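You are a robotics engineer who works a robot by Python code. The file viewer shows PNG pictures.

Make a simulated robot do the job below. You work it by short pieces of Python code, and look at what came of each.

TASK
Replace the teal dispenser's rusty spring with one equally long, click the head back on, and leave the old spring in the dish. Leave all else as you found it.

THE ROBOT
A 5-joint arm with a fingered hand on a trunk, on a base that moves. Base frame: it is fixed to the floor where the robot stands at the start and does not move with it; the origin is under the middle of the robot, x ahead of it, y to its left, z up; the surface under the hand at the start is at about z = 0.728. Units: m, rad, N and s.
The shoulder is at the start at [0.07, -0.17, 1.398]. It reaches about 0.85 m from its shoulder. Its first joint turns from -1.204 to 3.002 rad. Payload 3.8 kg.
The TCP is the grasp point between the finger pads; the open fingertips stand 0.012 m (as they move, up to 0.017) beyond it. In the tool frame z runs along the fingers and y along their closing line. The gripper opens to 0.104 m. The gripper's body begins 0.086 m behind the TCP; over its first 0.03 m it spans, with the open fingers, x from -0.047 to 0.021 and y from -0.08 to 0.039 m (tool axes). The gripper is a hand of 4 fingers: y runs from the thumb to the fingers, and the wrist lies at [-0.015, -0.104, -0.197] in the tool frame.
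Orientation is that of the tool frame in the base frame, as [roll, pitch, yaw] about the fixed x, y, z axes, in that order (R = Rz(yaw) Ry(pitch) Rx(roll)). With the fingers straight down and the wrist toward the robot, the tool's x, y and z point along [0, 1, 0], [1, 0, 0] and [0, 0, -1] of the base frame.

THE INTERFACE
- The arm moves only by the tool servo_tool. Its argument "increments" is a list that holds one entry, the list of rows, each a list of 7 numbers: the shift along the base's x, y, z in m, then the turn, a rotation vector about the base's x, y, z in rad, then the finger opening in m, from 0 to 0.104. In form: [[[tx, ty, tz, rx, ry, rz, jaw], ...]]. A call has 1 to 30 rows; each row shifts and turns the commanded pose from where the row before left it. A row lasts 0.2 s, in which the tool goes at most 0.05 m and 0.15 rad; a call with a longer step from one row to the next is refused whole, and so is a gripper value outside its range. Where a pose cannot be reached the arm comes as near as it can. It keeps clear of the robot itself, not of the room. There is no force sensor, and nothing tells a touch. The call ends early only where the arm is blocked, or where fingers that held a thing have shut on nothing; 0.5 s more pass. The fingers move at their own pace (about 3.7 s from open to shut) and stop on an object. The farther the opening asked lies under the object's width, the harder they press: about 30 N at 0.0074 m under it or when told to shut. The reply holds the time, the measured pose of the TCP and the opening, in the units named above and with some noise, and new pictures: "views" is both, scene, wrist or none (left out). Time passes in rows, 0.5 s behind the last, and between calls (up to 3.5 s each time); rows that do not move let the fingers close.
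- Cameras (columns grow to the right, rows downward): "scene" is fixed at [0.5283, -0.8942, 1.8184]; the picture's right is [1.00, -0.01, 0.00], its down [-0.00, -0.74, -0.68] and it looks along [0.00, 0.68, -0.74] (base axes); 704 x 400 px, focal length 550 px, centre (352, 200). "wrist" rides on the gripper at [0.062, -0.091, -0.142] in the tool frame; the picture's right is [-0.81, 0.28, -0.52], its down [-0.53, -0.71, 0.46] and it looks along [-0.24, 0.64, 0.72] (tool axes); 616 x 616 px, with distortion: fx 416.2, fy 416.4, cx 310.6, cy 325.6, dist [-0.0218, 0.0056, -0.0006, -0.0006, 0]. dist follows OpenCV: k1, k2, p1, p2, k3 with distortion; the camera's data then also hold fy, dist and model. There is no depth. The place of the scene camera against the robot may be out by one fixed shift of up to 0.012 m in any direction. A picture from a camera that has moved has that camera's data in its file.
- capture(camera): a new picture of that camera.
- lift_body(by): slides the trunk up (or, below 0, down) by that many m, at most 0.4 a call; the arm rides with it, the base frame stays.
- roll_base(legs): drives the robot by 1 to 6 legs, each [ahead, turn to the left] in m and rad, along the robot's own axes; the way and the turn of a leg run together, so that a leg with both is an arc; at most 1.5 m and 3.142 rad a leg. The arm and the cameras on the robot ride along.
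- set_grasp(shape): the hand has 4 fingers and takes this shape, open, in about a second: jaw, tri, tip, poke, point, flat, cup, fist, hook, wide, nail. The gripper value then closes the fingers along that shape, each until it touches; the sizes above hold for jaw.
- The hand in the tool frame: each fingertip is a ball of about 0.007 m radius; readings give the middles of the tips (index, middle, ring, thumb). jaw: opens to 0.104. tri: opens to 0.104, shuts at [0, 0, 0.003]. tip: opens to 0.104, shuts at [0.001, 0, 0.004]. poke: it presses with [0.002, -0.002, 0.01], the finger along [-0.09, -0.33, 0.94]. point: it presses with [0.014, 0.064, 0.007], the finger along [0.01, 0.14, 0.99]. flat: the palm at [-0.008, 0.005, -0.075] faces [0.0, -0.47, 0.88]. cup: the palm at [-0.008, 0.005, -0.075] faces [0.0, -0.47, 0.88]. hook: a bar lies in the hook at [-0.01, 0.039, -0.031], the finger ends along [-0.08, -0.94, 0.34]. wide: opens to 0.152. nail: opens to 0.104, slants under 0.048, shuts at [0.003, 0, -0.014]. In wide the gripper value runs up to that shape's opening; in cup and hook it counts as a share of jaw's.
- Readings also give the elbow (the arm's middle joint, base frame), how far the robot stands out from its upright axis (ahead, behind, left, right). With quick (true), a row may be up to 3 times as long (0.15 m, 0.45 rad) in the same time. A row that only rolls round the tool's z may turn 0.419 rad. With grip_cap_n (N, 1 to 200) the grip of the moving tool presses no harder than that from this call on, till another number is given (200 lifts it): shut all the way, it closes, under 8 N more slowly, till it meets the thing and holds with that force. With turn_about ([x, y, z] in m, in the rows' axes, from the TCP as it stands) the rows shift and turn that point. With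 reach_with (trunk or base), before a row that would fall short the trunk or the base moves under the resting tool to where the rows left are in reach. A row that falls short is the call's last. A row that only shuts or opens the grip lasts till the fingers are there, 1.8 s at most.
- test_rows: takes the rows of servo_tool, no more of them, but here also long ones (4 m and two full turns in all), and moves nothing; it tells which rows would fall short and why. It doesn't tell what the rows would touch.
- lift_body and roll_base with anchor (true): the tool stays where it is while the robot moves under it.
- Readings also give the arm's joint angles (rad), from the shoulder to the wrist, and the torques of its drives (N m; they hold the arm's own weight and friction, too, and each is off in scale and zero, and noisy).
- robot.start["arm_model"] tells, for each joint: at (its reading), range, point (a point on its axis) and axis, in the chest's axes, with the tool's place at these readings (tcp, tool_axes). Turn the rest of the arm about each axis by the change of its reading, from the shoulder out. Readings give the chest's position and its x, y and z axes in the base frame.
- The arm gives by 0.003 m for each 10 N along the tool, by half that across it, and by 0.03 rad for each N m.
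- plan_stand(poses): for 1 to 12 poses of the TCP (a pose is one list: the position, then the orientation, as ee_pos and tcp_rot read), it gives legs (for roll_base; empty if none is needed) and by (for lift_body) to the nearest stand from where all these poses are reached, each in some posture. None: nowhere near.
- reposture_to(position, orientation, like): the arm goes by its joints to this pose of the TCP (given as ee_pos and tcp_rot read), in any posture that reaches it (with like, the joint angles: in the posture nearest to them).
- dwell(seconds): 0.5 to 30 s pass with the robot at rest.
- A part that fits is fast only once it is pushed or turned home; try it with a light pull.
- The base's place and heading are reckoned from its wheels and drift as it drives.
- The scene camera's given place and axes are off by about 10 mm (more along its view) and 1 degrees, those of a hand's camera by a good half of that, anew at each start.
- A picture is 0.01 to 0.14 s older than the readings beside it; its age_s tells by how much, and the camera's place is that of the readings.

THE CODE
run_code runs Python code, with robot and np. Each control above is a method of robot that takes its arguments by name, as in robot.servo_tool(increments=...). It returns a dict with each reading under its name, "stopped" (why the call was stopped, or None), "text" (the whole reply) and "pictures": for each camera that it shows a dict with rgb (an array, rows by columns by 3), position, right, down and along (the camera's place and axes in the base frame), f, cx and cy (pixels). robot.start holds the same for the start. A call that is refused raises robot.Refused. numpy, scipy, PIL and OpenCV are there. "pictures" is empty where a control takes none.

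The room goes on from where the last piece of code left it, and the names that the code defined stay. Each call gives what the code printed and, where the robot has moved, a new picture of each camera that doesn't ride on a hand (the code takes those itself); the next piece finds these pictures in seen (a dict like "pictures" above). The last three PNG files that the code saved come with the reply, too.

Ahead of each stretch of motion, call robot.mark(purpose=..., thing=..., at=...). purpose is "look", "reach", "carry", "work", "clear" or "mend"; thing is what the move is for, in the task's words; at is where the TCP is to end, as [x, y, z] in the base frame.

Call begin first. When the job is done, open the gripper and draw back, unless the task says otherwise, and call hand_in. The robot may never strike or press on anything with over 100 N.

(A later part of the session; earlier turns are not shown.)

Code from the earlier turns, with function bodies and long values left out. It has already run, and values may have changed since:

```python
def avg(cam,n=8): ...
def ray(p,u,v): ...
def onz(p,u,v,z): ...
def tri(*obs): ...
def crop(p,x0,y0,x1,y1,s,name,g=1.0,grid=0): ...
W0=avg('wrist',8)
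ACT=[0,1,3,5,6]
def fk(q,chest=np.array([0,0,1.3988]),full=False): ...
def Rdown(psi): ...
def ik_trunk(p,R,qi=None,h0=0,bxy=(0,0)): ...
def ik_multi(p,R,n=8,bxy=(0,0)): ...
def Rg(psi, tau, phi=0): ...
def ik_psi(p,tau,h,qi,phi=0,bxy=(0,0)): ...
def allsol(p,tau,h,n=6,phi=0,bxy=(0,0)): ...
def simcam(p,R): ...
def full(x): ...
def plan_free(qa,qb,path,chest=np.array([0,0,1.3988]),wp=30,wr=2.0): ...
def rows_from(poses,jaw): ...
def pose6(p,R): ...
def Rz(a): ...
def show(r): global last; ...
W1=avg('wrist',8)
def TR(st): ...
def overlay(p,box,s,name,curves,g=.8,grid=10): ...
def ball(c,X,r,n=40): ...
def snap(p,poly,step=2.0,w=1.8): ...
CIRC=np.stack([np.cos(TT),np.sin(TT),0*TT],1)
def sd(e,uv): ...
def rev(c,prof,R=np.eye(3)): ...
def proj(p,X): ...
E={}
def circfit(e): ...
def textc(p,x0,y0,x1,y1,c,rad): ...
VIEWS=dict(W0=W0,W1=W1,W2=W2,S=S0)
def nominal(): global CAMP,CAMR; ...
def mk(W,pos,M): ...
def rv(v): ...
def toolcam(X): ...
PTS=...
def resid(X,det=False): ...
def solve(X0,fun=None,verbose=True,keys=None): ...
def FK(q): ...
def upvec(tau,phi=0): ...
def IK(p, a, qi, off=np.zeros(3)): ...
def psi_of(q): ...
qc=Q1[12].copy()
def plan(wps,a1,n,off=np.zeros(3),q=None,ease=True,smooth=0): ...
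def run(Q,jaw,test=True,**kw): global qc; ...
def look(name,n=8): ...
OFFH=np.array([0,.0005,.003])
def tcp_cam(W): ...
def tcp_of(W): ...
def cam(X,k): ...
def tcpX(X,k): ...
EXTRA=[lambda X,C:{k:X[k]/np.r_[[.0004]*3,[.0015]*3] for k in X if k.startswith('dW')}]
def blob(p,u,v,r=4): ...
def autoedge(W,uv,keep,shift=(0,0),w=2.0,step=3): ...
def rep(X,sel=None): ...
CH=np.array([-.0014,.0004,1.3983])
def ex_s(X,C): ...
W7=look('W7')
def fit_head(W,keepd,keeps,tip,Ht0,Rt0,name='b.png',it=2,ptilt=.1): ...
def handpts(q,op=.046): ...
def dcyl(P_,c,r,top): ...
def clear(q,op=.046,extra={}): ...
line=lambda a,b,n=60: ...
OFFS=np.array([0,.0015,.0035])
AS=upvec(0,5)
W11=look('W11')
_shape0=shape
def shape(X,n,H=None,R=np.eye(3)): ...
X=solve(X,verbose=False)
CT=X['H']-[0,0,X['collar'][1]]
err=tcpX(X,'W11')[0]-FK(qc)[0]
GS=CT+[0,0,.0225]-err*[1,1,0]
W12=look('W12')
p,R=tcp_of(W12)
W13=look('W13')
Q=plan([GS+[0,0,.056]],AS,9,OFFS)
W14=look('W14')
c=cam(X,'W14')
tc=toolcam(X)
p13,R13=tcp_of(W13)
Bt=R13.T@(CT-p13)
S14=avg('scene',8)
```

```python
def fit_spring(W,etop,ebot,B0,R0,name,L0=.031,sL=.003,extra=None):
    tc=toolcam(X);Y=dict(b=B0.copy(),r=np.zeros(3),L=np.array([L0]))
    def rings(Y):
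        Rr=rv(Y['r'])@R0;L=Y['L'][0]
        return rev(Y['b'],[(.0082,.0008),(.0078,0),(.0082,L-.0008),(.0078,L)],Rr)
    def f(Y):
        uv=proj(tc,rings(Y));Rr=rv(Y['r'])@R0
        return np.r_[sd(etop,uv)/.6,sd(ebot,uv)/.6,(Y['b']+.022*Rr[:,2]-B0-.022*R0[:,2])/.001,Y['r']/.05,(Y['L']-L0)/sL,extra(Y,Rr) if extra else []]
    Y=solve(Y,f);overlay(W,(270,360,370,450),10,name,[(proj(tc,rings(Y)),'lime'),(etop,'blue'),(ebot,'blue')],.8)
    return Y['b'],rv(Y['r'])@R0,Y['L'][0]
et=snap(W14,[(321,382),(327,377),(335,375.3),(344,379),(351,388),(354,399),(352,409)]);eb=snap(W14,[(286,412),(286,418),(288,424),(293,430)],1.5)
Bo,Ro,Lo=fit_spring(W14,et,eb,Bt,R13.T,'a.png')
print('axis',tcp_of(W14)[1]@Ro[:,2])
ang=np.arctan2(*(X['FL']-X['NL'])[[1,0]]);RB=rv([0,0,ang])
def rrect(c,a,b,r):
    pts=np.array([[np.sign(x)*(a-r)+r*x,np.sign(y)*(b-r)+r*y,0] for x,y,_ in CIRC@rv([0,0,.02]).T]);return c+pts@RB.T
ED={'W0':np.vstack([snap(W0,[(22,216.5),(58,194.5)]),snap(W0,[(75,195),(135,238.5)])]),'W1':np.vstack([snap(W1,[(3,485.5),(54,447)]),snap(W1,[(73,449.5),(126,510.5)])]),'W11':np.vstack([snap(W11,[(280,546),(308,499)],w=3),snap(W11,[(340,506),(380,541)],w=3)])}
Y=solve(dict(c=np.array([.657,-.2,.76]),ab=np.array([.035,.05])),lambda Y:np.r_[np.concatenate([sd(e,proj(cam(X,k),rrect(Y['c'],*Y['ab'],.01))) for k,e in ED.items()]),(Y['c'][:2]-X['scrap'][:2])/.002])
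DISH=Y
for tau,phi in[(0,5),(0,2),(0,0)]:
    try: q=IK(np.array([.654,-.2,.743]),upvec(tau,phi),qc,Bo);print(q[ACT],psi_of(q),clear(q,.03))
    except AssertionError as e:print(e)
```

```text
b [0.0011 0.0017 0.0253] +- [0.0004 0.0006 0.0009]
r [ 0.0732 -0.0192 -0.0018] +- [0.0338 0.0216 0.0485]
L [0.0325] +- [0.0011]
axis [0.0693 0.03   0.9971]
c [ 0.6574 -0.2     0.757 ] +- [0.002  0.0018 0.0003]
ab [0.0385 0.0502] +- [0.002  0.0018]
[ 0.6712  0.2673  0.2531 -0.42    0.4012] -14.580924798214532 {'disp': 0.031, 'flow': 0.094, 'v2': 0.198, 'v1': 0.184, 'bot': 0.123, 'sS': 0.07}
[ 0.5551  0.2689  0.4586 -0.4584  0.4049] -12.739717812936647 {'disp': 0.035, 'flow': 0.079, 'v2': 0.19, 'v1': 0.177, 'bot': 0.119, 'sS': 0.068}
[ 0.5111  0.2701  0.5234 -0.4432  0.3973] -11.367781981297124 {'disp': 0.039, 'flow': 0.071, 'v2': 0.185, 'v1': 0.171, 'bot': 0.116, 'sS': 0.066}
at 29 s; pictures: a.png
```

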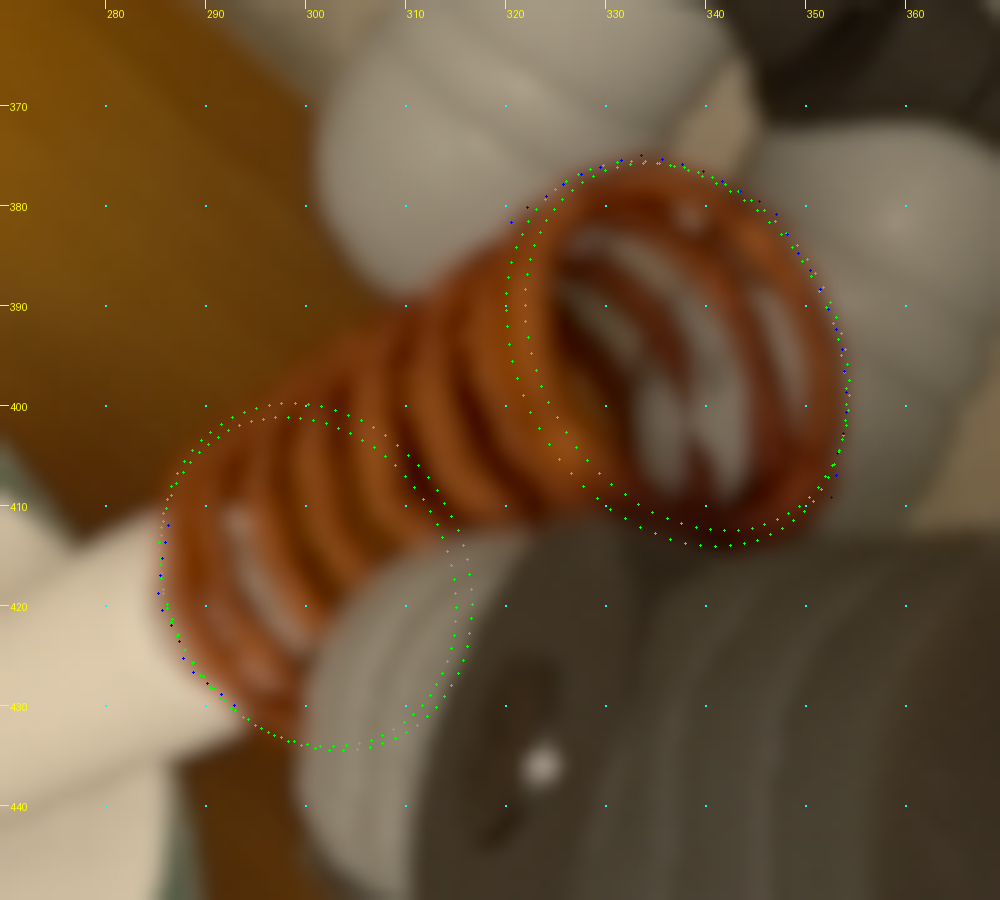

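```python
DP=np.array([.654,-.203,.743])
Q=plan([[.645,-.12,.995],[.652,-.2,.93],DP+[0,0,.1],DP+[0,0,.012]],Ro[:,2],14,Bo,smooth=2)
Q+=plan([DP],Ro[:,2],3,Bo,q=Q[-1],ease=False)[1:]
for q in Q:
    p,R=FK(q);cl=clear(q,.02);print((p+R@Bo).round(3),q[ACT].round(2),min(cl.items(),key=lambda a:a[1]))
    assert min(cl.values())>.02
run(Q,0.0)
W15=look('W15');c=cam(X,'W15');tc=toolcam(X)
crop(W15,0,0,616,616,1.6,'w.png',.7,50)
overlay(W15,(250,340,390,470),7,'a.png',[(proj(tc,rev(Bo,[(.0082,.001),(.0082,.0315)],Ro)),'lime')],.7)
```

```text
[ 0.639 -0.031  0.991] [ 0.5   0.08  1.55 -1.5   0.13] ('disp', 0.094)
[ 0.64  -0.045  0.992] [ 0.49  0.1   1.57 -1.51  0.17] ('disp', 0.095)
[ 0.641 -0.064  0.993] [ 0.48  0.14  1.58 -1.52  0.24] ('disp', 0.096)
[ 0.643 -0.087  0.994] [ 0.47  0.18  1.6  -1.53  0.31] ('disp', 0.099)
[ 0.645 -0.114  0.988] [ 0.45  0.23  1.59 -1.51  0.4 ] ('disp', 0.103)
[ 0.647 -0.141  0.976] [ 0.43  0.28  1.57 -1.48  0.49] ('disp', 0.108)
[ 0.649 -0.167  0.957] [ 0.4   0.32  1.52 -1.42  0.56] ('disp', 0.113)
[ 0.651 -0.188  0.931] [ 0.38  0.35  1.44 -1.34  0.62] ('disp', 0.113)
[ 0.653 -0.2    0.901] [ 0.36  0.35  1.35 -1.22  0.63] ('disp', 0.111)
[ 0.653 -0.202  0.869] [ 0.35  0.34  1.25 -1.1   0.6 ] ('disp', 0.105)
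[ 0.654 -0.203  0.839] [ 0.36  0.33  1.14 -0.97  0.58] ('disp', 0.091)
[ 0.654 -0.203  0.811] [ 0.37  0.31  1.01 -0.85  0.55] ('disp', 0.072)
[ 0.654 -0.203  0.787] [ 0.4   0.3   0.88 -0.73  0.52] ('disp', 0.06)
[ 0.654 -0.203  0.768] [ 0.44  0.29  0.76 -0.63  0.49] ('disp', 0.048)
[ 0.654 -0.203  0.755] [ 0.47  0.28  0.64 -0.55  0.47] ('disp', 0.042)
[ 0.654 -0.203  0.751] [ 0.49  0.28  0.6  -0.52  0.46] ('disp', 0.041)
[ 0.654 -0.203  0.747] [ 0.5   0.28  0.55 -0.49  0.46] ('disp', 0.04)
[ 0.654 -0.203  0.743] [ 0.52  0.28  0.5  -0.45  0.45] ('disp', 0.039)
{'stopped': 'stopped in row 8: the held thing left the tool; the commanded pose is now the measured one', 'time_s': 32.0, 'ee_pos': [0.6522, -0.1946, 0.9429], 'tcp_rot': [-3.092, -0.012, 1.17], 'grip_width': 0.0001, 'fingertips': [[0.0084, 0.0035, 0.0046], [-0.0094, 0.0018, 0.0037], [-0.0248, -0.0062, -0.0607], [0.0004, -0.0062, 0.0026]], 'joint angles': [0.37, 0.346, 0.0, 1.41, 0.0, -1.292, 0.62], 'joint torques': [12.83, 6.23, 0.44, 4.65, -0.21, 0.35, 0.06], 'chest position': [-0.0005, -0.0009, 1.3978], 'robot x, y, heading': [-0.0029, 0.001, 0.259]}
time_s: 32.0
ee_pos: [0.6522, -0.1946, 0.9429]
tcp_rot: [-3.092, -0.012, 1.17]
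grip_width: 0.0001
shape: tri
fingertips: [[0.0084, 0.0035, 0.0046], [-0.0094, 0.0018, 0.0037], [-0.0248, -0.0062, -0.0607], [0.0004, -0.0062, 0.0026]]
joint angles: [0.37, 0.346, 0.0, 1.41, 0.0, -1.292, 0.62]
joint torques: [12.83, 6.23, 0.44, 4.65, -0.21, 0.35, 0.06]
elbow: [0.2786, -0.2207, 1.1104]
joints allow a turn about the tool's z of: [0.0, 0.0]
trunk travel left (down, up): [-0.851, 0.089]
robot x, y, heading: [-0.0029, 0.001, 0.259]
stands out: [0.626, 0.272, 0.309, 0.414]
chest position: [-0.0005, -0.0009, 1.3978]
chest axes: [[0.9666, 0.2561, -0.0001], [-0.2561, 0.9666, 0.0001], [0.0001, -0.0001, 1.0]]
stopped in row 8: the held thing left the tool; the commanded pose is now the measured one
Traceback (most recent call last):
  File "code35", line 8, in <module>
    run(Q,0.0)
    ~~~^^^^^^^
  File "code16", line 35, in run
    if r['stopped']: print(r['text']);raise RuntimeError('stopped')
                                      ^^^^^^^^^^^^^^^^^^^^^^^^^^^^^
RuntimeError: stopped
at 32 s; pictures: scene
```

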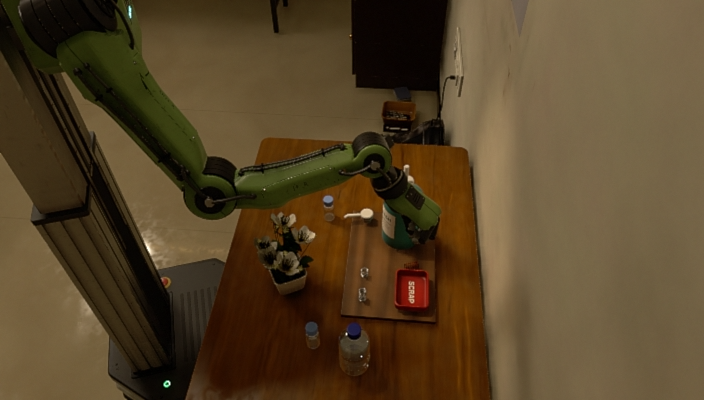

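```python
qc=np.array(last['joint angles'])
W15=look('W15');c=cam(X,'W15')
S15=avg('scene',12);crop(S15,380,235,445,315,12,'a.png',.6,10)
crop(W15,0,0,616,616,1.6,'w.png',.7,50)
print(onz(cam(X,'S'),411,265,.745))
```

```text
W15 tcp [ 0.6517 -0.1941  0.943 ] minus cmd [ 0.0019 -0.0012 -0.0002] [-0.0003 -0.0014  0.0006]
[ 0.6622 -0.129   0.745 ]
at 32 s; pictures: a.png, w.png
```

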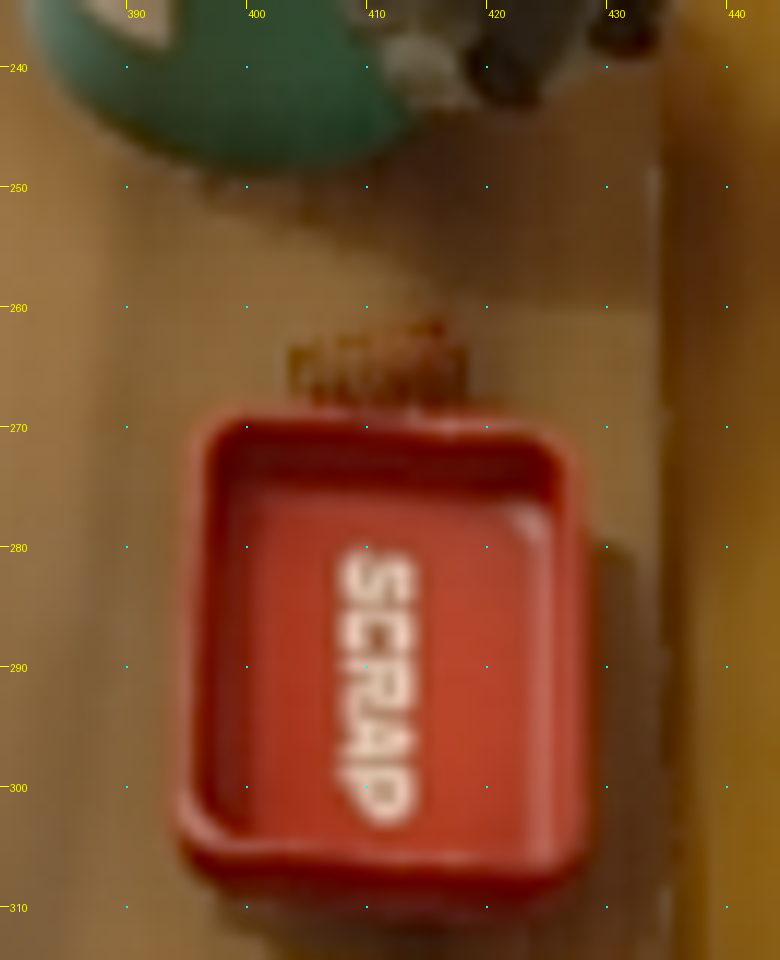

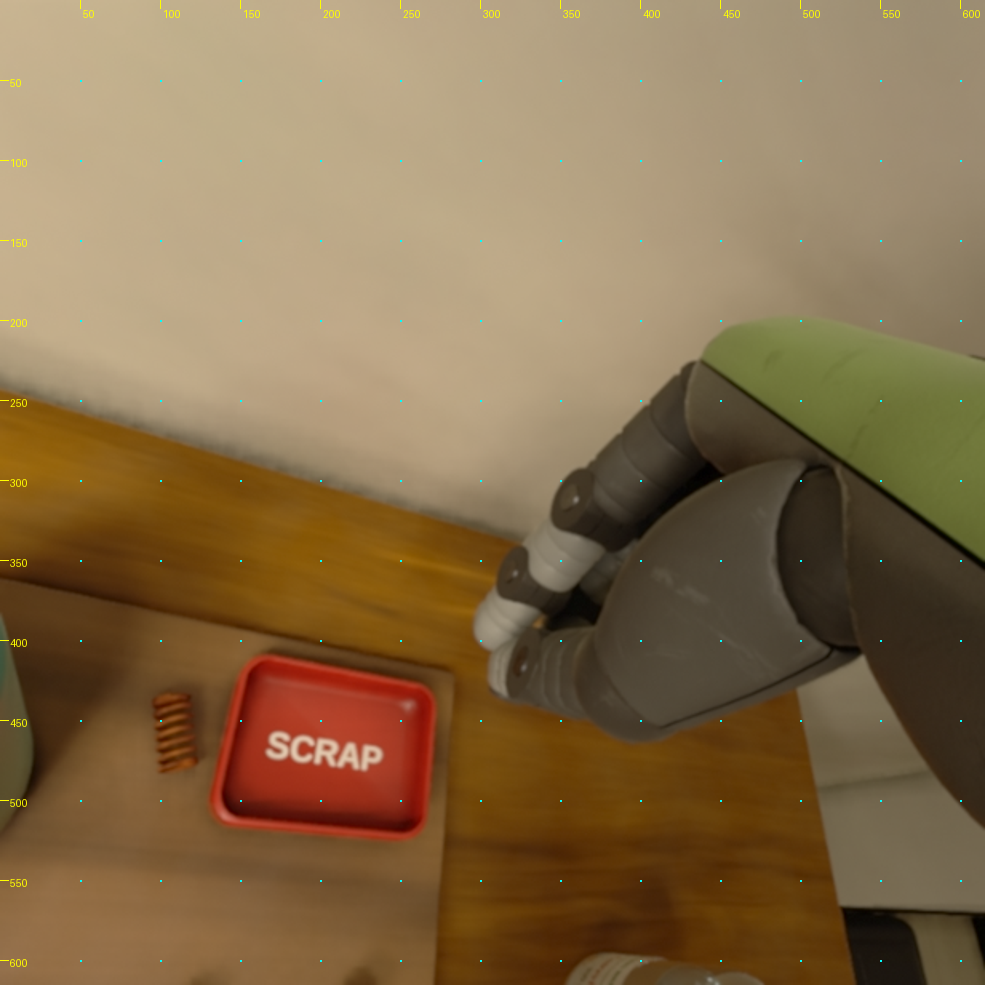

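```python
X['dW15']=np.zeros(6)
PTS['scrap'].append(('W15',*textc(W15,150,445,255,495,[(173,466),(230,473)],15),.5));PTS['FR'].append(('W15',283.5,419.5,1))
for k in('W12','W13','W14'): VIEWS.pop(k,None)
EXTRA.append(lambda X,C:{'stemprior':(X['stem'][2:]-.0015)/.0003})
X=solve(X,verbose=False);c=cam(X,'W15')
for k in('ct','cr','H','stem','FR','scrap','sLtop','dW15'):print(k,X[k])
CT=X['H']-[0,0,X['collar'][1]]
zc=X['FR'][2]+.0082
ea,eb=onz(c,106.5,433.5,zc),onz(c,111.5,478.5,zc);print(ea,eb,np.linalg.norm(ea-eb),np.degrees(np.arctan2(*(ea-eb)[[1,0]])))
def lying(cn,hd,L=.032):
    d=np.array([np.cos(hd),np.sin(hd),0]);Rr=np.stack([np.cross([0,0,1.],d),[0,0,1.],d],1);return rev(cn,[(.0082,-L/2),(.0082,L/2)],Rr)
SC=(ea+eb)/2;HD=np.arctan2(*(ea-eb)[[1,0]])
overlay(c,(70,410,160,500),10,'a.png',[(proj(c,lying(SC,HD)),'lime')],.7)
overlay(S15,(395,250,430,280),20,'b.png',[(proj(cam(X,'S'),lying(SC,HD)),'lime')],.6)
CH0=CH.copy();CH=CH0-[0,0,.04]
for tau,phi in[(0,0),(-4,0),(-8,0),(-4,3)]:
    q=IK(SC+[0,0,.002],upvec(tau,phi),qc,OFFH);print(tau,phi,q[ACT],psi_of(q),clear(q,.045))
CH=CH0
```

```text
ct [0.0037 0.0004 0.0064]
cr [ 0.0005 -0.001   0.0034]
H [ 0.6429 -0.0324  0.9952]
stem [0.0055 0.0445 0.0015]
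FR [ 0.7053 -0.274   0.7369]
scrap [ 0.6575 -0.1992  0.7423]
sLtop [ 0.5445 -0.2148  0.7716]
dW15 [-0.     -0.0003  0.     -0.0007  0.0001 -0.0002]
[ 0.6794 -0.1252  0.7451] [ 0.6481 -0.1336  0.7451] 0.032374443779189 15.040687343538098
0 0 [ 0.5064  0.1881  0.6649 -0.5515  0.2755] -3.1234355159121323 {'disp': -0.0, 'flow': 0.044, 'v2': 0.138, 'v1': 0.197, 'bot': 0.164, 'sS': 0.055}
-4 0 [ 0.511   0.1828  0.661  -0.5474  0.1501] 2.756549062263788 {'disp': 0.006, 'flow': 0.045, 'v2': 0.13, 'v1': 0.2, 'bot': 0.167, 'sS': 0.054}
-8 0 [ 0.5084  0.1775  0.6658 -0.5383  0.0256] 8.694331228291441 {'disp': 0.015, 'flow': 0.044, 'v2': 0.123, 'v1': 0.202, 'bot': 0.17, 'sS': 0.053}
-4 3 [ 0.5596  0.1812  0.5955 -0.5833  0.151 ] 1.8542862909993667 {'disp': -0.002, 'flow': 0.057, 'v2': 0.137, 'v1': 0.209, 'bot': 0.173, 'sS': 0.056}
at 32 s; pictures: a.png, b.png
```

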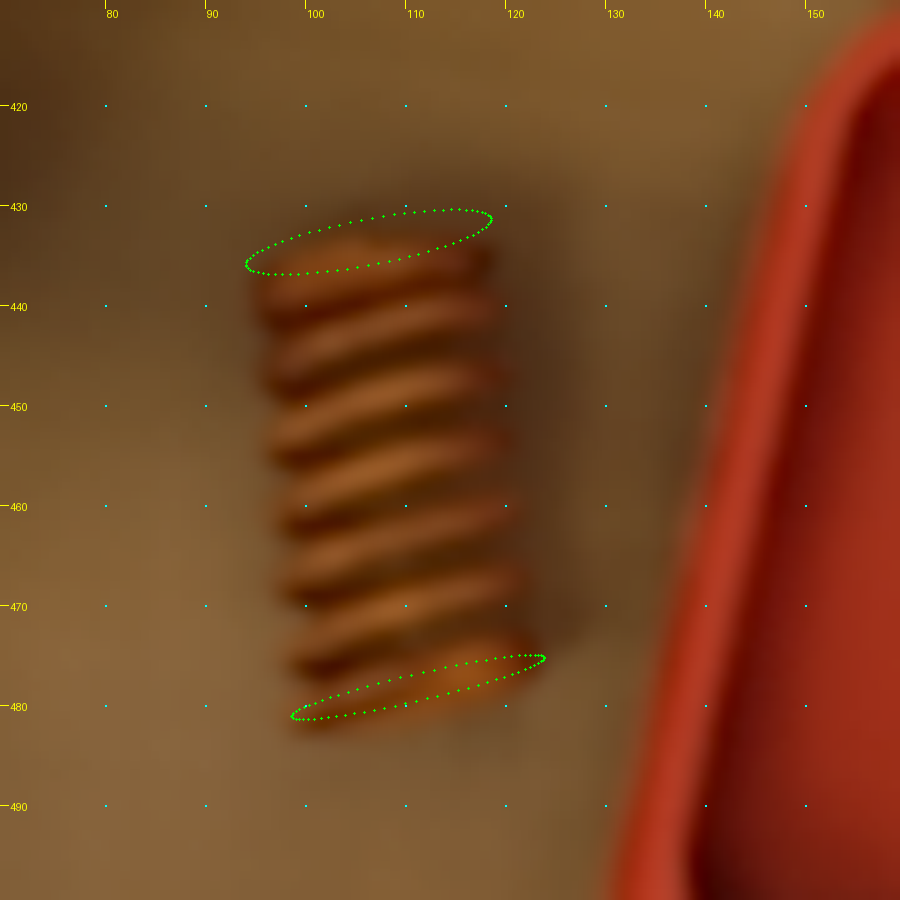

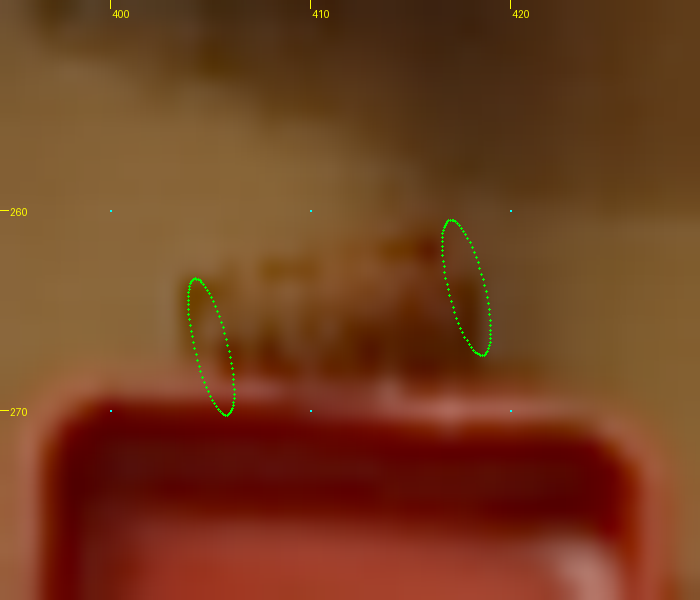

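```python
SC=np.array([.6628,-.1297,zc])
robot.mark(purpose='mend',thing='rusty spring',at=(SC+[0,0,.005]).tolist())
r=robot.set_grasp(shape='tip');print(r['fingertips'])
r=robot.lift_body(by=-0.035);show(r)
CH=np.array([-.0004,-.0004,r['chest position'][2]-.0003]);qc=np.array(r['joint angles']);print(FK(qc)[0])
AM_=upvec(-8,0);OFFT=np.array([.0005,0,.0035])
Q=plan([SC+[0,-.012,.10],SC+[0,0,.03]],AM_,11,OFFT,smooth=2)
for q in Q:
    p,R=FK(q);cl=clear(q,.06);print((p+R@OFFT).round(3),q[ACT].round(2),min(cl.items(),key=lambda a:a[1]))
    assert min(cl.values())>.012
run(Q,.043)
W16=look('W16');c=cam(X,'W16');tc=toolcam(X)
crop(W16,0,0,616,616,1.5,'w.png',.7,50)
overlay(c,(220,320,400,510),5,'a.png',[(proj(c,lying(SC,HD)),'lime')]+[(ball(tc,np.array(t),.007),'yellow') for t in W16['st']['fingertips']],.7)
S16=avg('scene',8);crop(S16,330,160,460,320,6,'b.png',.6,20)
```

```text
[[0.0029, 0.0535, 0.0045], [-0.0092, -0.0037, -0.0471], [-0.0248, -0.0065, -0.0556], [0.0001, -0.0553, 0.003]]
{'stopped': None, 'time_s': 34.0, 'ee_pos': [0.6519, -0.1927, 0.9089], 'tcp_rot': [-3.091, -0.013, 1.169], 'grip_width': 0.0987, 'fingertips': [[0.0015, 0.0587, 0.0027], [-0.0092, -0.0037, -0.0471], [-0.0248, -0.0065, -0.0556], [-0.0003, -0.0588, 0.0012]], 'joint angles': [0.372, 0.346, 0.0, 1.41, 0.0, -1.292, 0.62], 'joint torques': [12.02, 5.95, 0.45, 4.45, -0.16, 0.43, 0.09], 'chest position': [0.0001, -0.0003, 1.3639], 'robot x, y, heading': [-0.0029, 0.001, 0.259]}
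[ 0.6517 -0.1935  0.9096]
[ 0.652 -0.193  0.906] [ 0.37  0.35  1.41 -1.29  0.62] ('disp', 0.094)
[ 0.653 -0.188  0.9  ] [ 0.37  0.33  1.39 -1.27  0.58] ('disp', 0.09)
[ 0.654 -0.181  0.892] [ 0.37  0.32  1.36 -1.23  0.53] ('disp', 0.084)
[ 0.656 -0.172  0.881] [ 0.38  0.3   1.33 -1.17  0.46] ('disp', 0.076)
[ 0.658 -0.162  0.869] [ 0.38  0.28  1.28 -1.12  0.39] ('disp', 0.067)
[ 0.66  -0.152  0.855] [ 0.39  0.25  1.23 -1.05  0.32] ('disp', 0.06)
[ 0.662 -0.144  0.839] [ 0.4   0.23  1.16 -0.98  0.25] ('disp', 0.053)
[ 0.663 -0.139  0.823] [ 0.41  0.22  1.1  -0.91  0.19] ('disp', 0.043)
[ 0.663 -0.135  0.807] [ 0.42  0.21  1.03 -0.83  0.14] ('disp', 0.032)
[ 0.663 -0.133  0.794] [ 0.43  0.2   0.96 -0.77  0.1 ] ('disp', 0.024)
[ 0.663 -0.131  0.782] [ 0.44  0.19  0.9  -0.71  0.07] ('disp', 0.019)
[ 0.663 -0.13   0.775] [ 0.45  0.19  0.86 -0.67  0.05] ('disp', 0.017)
{'stopped': None, 'time_s': 36.8, 'ee_pos': [0.6626, -0.1305, 0.7781], 'tcp_rot': [3.141, 0.143, 1.716], 'grip_width': 0.043, 'fingertips': [[-0.0004, 0.0278, 0.0033], [-0.0092, -0.0037, -0.0471], [-0.0256, -0.0067, -0.0549], [0.0001, -0.0294, 0.0027]], 'joint angles': [0.447, 0.187, 0.0, 0.859, 0.0, -0.674, 0.04], 'joint torques': [13.74, 4.11, 0.35, 4.14, -0.19, 0.54, 0.08], 'chest position': [0.0003, -0.0004, 1.364], 'robot x, y, heading': [-0.0029, 0.001, 0.259]}
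W16 tcp [ 0.6623 -0.1302  0.7785] minus cmd [-0.0005 -0.0005 -0.0001] [-0.004  -0.0004  0.0043]
at 37 s; pictures: scene, w.png, a.png, b.png
```

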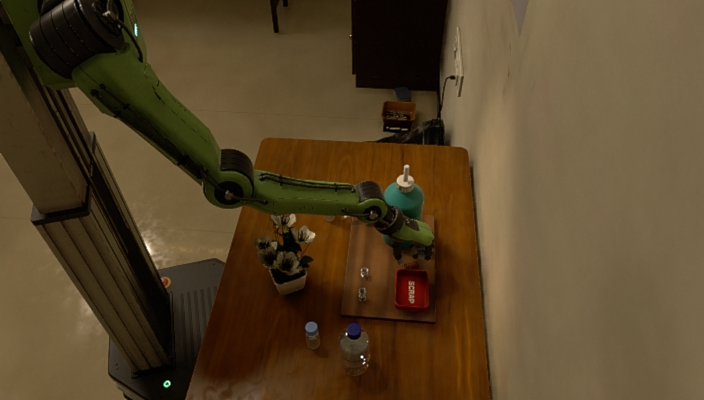

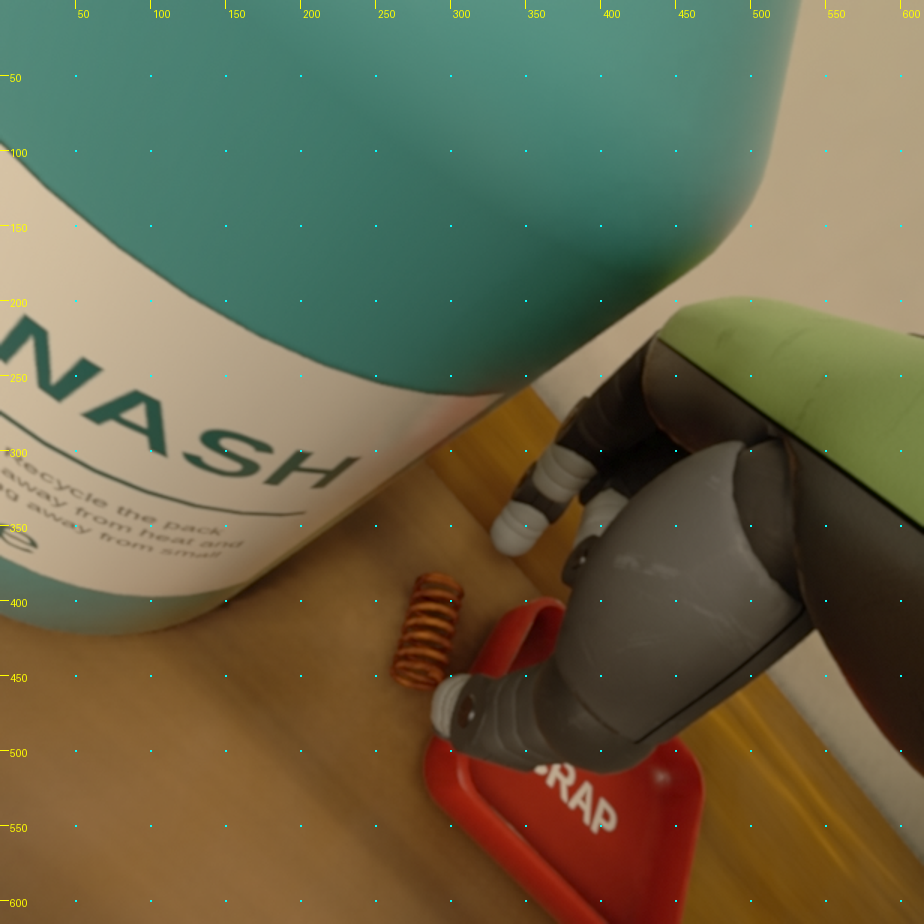

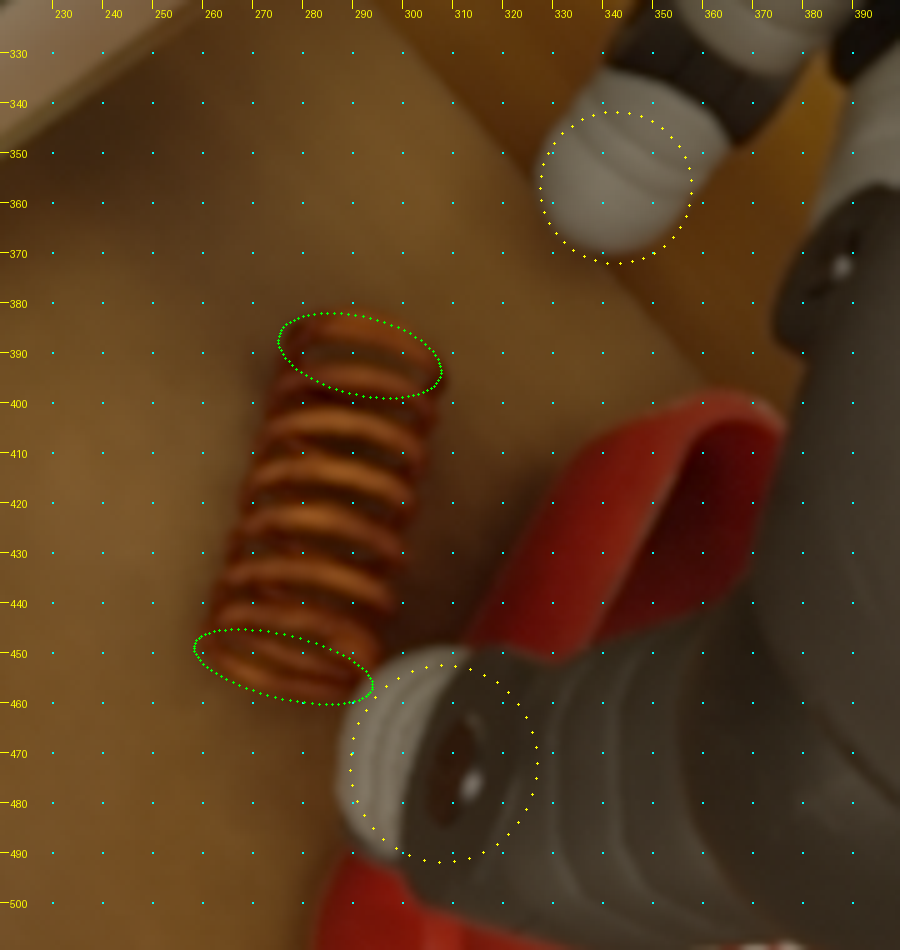

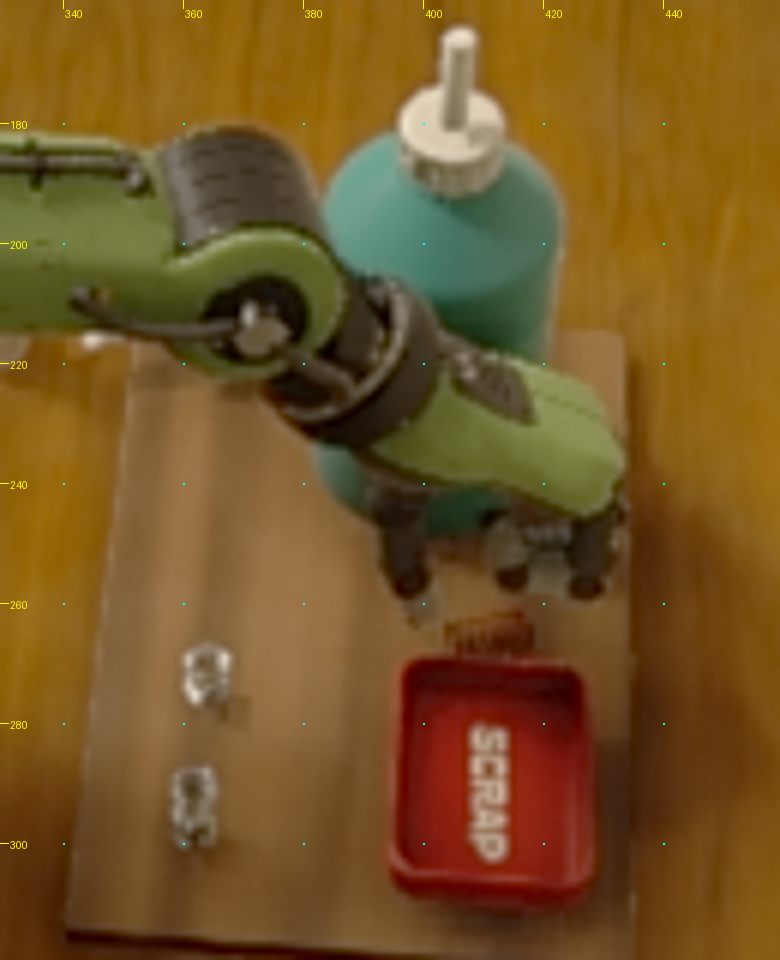

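```python
GM=SC+[.001,.001,.0022]
Q=plan([GM],AM_,6,OFFT);run(Q,.043)
W17=look('W17',4)
run([qc,qc],.021,grip_cap_n=4)
W18=look('W18');c=cam(X,'W18');tc=toolcam(X)
overlay(cam(X,'W17'),(240,320,400,510),4,'b.png',[(proj(cam(X,'W17'),lying(SC,HD)),'lime')],.6)
overlay(c,(240,320,400,510),5,'a.png',[(proj(c,lying(SC,HD)),'lime')]+[(ball(tc,np.array(t),.007),'yellow') for t in W18['st']['fingertips']],.6)
```

```text
{'stopped': None, 'time_s': 38.4, 'ee_pos': [0.6648, -0.1282, 0.7519], 'tcp_rot': [3.14, 0.14, 1.727], 'grip_width': 0.043, 'fingertips': [[-0.0004, 0.0278, 0.0033], [-0.0092, -0.0037, -0.0471], [-0.0256, -0.0067, -0.0549], [0.0001, -0.0294, 0.0027]], 'joint angles': [0.518, 0.175, 0.0, 0.634, 0.0, -0.515, 0.019], 'joint torques': [11.85, 2.42, 0.49, 3.68, -0.19, 0.05, 0.09], 'chest position': [-0.0006, -0.001, 1.364], 'robot x, y, heading': [-0.0029, 0.001, 0.259]}
W17 tcp [ 0.6644 -0.1287  0.7517] minus cmd [0.0006 0.     0.0009] [-0.0002 -0.0018 -0.0001]
{'stopped': None, 'time_s': 39.3, 'ee_pos': [0.6649, -0.1279, 0.7518], 'tcp_rot': [-3.141, 0.14, 1.727], 'grip_width': 0.0341, 'fingertips': [[0.0008, 0.0221, 0.0036], [-0.0088, -0.0038, -0.0522], [-0.025, -0.007, -0.0598], [0.0006, -0.0218, 0.0017]], 'joint angles': [0.518, 0.175, 0.0, 0.635, 0.0, -0.517, 0.019], 'joint torques': [11.99, 2.71, 0.45, 3.57, -0.21, 0.01, 0.1], 'chest position': [-0.0002, -0.0011, 1.364], 'robot x, y, heading': [-0.0029, 0.001, 0.259]}
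W18 tcp [ 0.6645 -0.1284  0.7516] minus cmd [0.0007 0.0003 0.0008] [-0.0002 -0.0004 -0.0001]
at 39 s; pictures: scene, b.png, a.png
```

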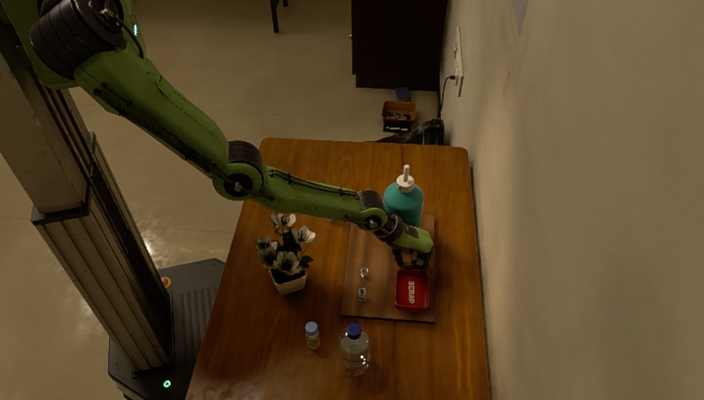

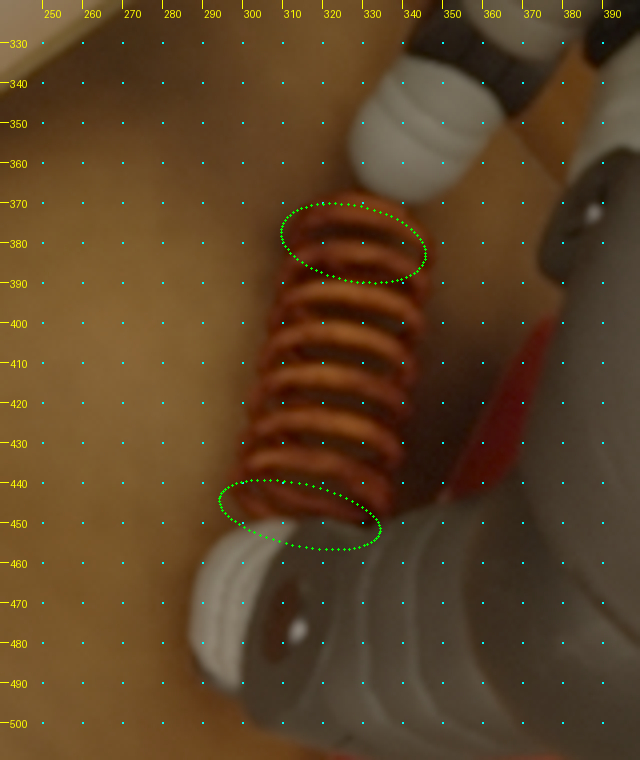

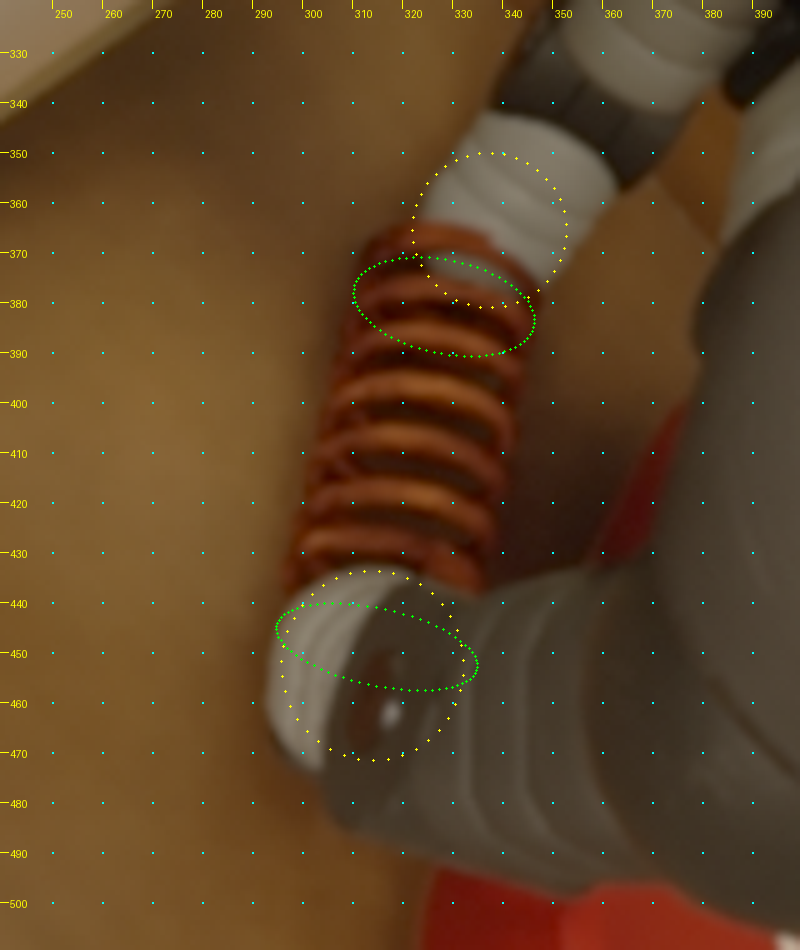

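```python
Wt=avg('wrist',4);crop(Wt,240,320,400,510,4,'b.png',.6,10)
Q=[qc]+plan([GM+[0,0,.03]],AM_,5,OFFT);run(Q,.021)
W19=look('W19');c=cam(X,'W19');tc=toolcam(X)
overlay(c,(240,320,400,510),5,'a.png',[(ball(tc,np.array(t),.007),'yellow') for t in W19['st']['fingertips']],.6)
```

```text
{'stopped': None, 'time_s': 40.9, 'ee_pos': [0.6648, -0.1292, 0.7788], 'tcp_rot': [-3.14, 0.141, 1.716], 'grip_width': 0.0277, 'fingertips': [[-0.0008, 0.0198, 0.0031], [-0.0094, -0.0028, -0.0539], [-0.0247, -0.0064, -0.0616], [-0.0006, -0.0203, 0.0031]], 'joint angles': [0.456, 0.185, 0.0, 0.85, 0.0, -0.672, 0.04], 'joint torques': [13.17, 4.16, 0.49, 4.88, -0.17, 0.4, 0.08], 'chest position': [-0.0001, 0.0004, 1.363], 'robot x, y, heading': [-0.0029, 0.001, 0.259]}
W19 tcp [ 0.6646 -0.1293  0.7792] minus cmd [ 0.0008 -0.0006 -0.0016] [-0.0024  0.0018  0.0025]
at 41 s; pictures: scene, b.png, a.png
```

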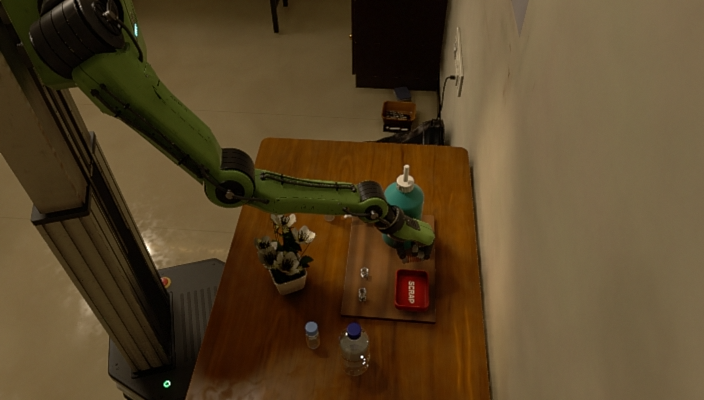

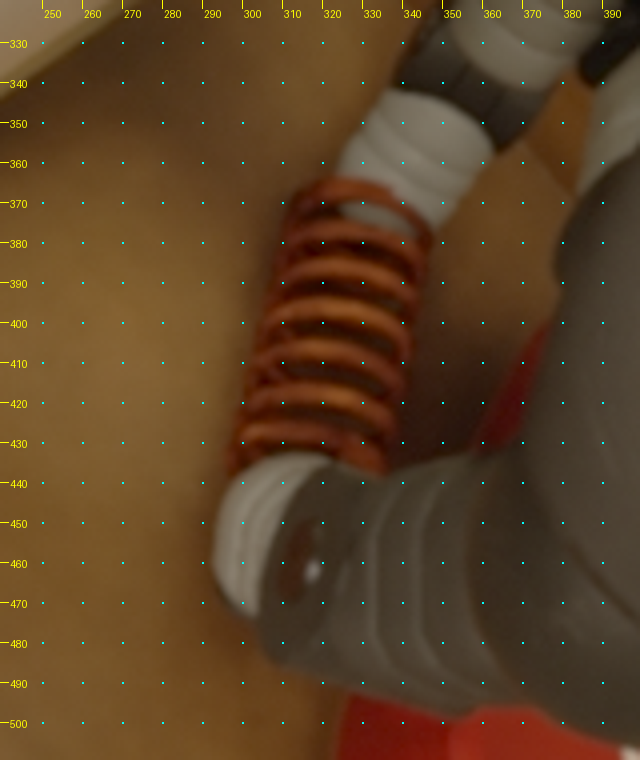

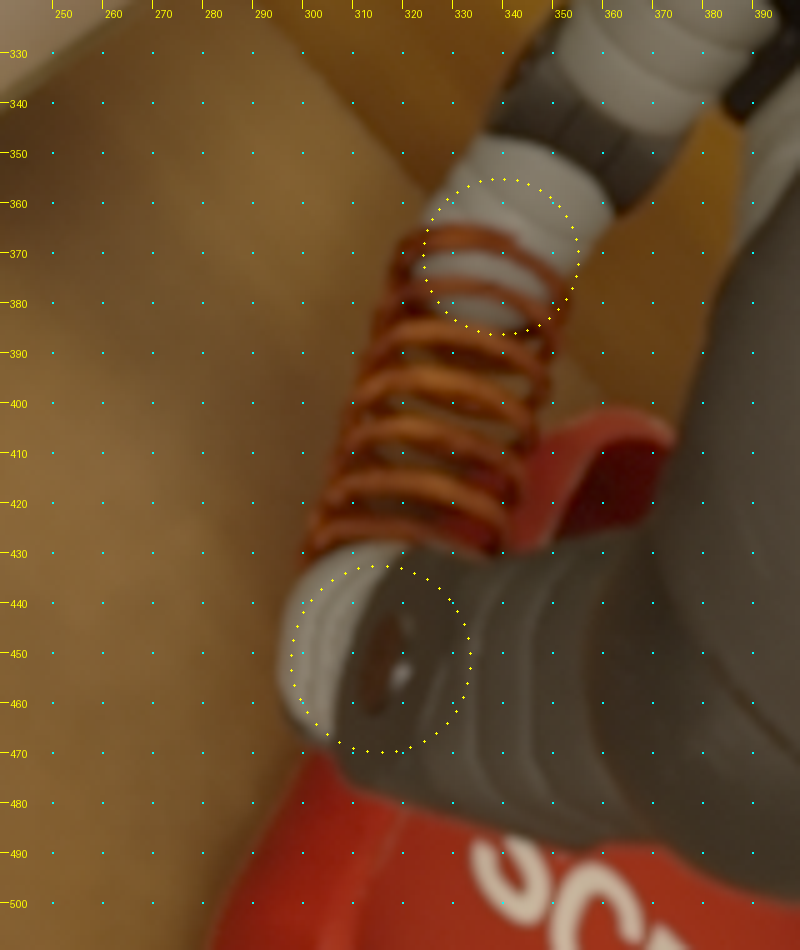

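```python
DP=np.array([.6572,-.2,.7605])
robot.mark(purpose='carry',thing='rusty spring',at=(DP+[0,0,.0035]).tolist())
AD=upvec(8,6)
Q=plan([[.66,-.19,.781],DP+[0,0,.012]],AD,8,OFFT,smooth=2)
Q+=plan([DP],AD,3,OFFT,q=Q[-1],ease=False)[1:]
for q in Q:
    p,R=FK(q);cl=clear(q,.03);print((p+R@OFFT).round(3),q[ACT].round(2),round(psi_of(q)),min(cl.items(),key=lambda a:a[1]))
    assert min(cl.values())>.012
run(Q,.021)
W20=look('W20')
crop(W20,150,250,500,600,3,'a.png',.6,50)
S20=avg('scene',8);crop(S20,370,230,450,320,10,'b.png',.6,20)
```

```text
[ 0.664 -0.129  0.777] [ 0.45  0.18  0.86 -0.68  0.04] 8 ('disp', 0.016)
[ 0.663 -0.134  0.778] [ 0.45  0.19  0.86 -0.69  0.09] 6 ('disp', 0.016)
[ 0.663 -0.143  0.778] [ 0.46  0.21  0.86 -0.71  0.17] 1 ('disp', 0.015)
[ 0.662 -0.154  0.779] [ 0.46  0.23  0.85 -0.74  0.28] -4 ('disp', 0.016)
[ 0.662 -0.166  0.78 ] [ 0.46  0.25  0.85 -0.77  0.4 ] -11 ('disp', 0.019)
[ 0.661 -0.177  0.78 ] [ 0.46  0.26  0.85 -0.79  0.53] -17 ('disp', 0.025)
[ 0.66  -0.188  0.779] [ 0.45  0.28  0.84 -0.8   0.64] -24 ('disp', 0.031)
[ 0.658 -0.196  0.776] [ 0.45  0.29  0.83 -0.8   0.73] -28 ('disp', 0.035)
[ 0.657 -0.2    0.772] [ 0.45  0.3   0.81 -0.79  0.79] -31 ('disp', 0.037)
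[ 0.657 -0.2    0.768] [ 0.46  0.29  0.78 -0.76  0.78] -31 ('disp', 0.035)
[ 0.657 -0.2    0.765] [ 0.47  0.29  0.76 -0.74  0.78] -30 ('disp', 0.033)
[ 0.657 -0.2    0.76 ] [ 0.48  0.29  0.72 -0.72  0.77] -30 ('disp', 0.031)
{'stopped': None, 'time_s': 43.4, 'ee_pos': [0.658, -0.2016, 0.7613], 'tcp_rot': [-3.037, -0.139, 1.029], 'grip_width': 0.0277, 'fingertips': [[-0.0008, 0.0198, 0.0031], [-0.0094, -0.0028, -0.0539], [-0.0247, -0.0064, -0.0616], [-0.0006, -0.0203, 0.0031]], 'joint angles': [0.483, 0.29, 0.0, 0.709, 0.0, -0.71, 0.768], 'joint torques': [13.77, 6.07, 0.46, 4.32, -0.19, 0.4, 0.05], 'chest position': [0.0, 0.0003, 1.363], 'robot x, y, heading': [-0.0029, 0.001, 0.259]}
W20 tcp [ 0.6576 -0.2017  0.7616] minus cmd [ 0.0006 -0.0006 -0.0023] [ 0.0001  0.0007 -0.0002]
at 43 s; pictures: scene, a.png, b.png
```

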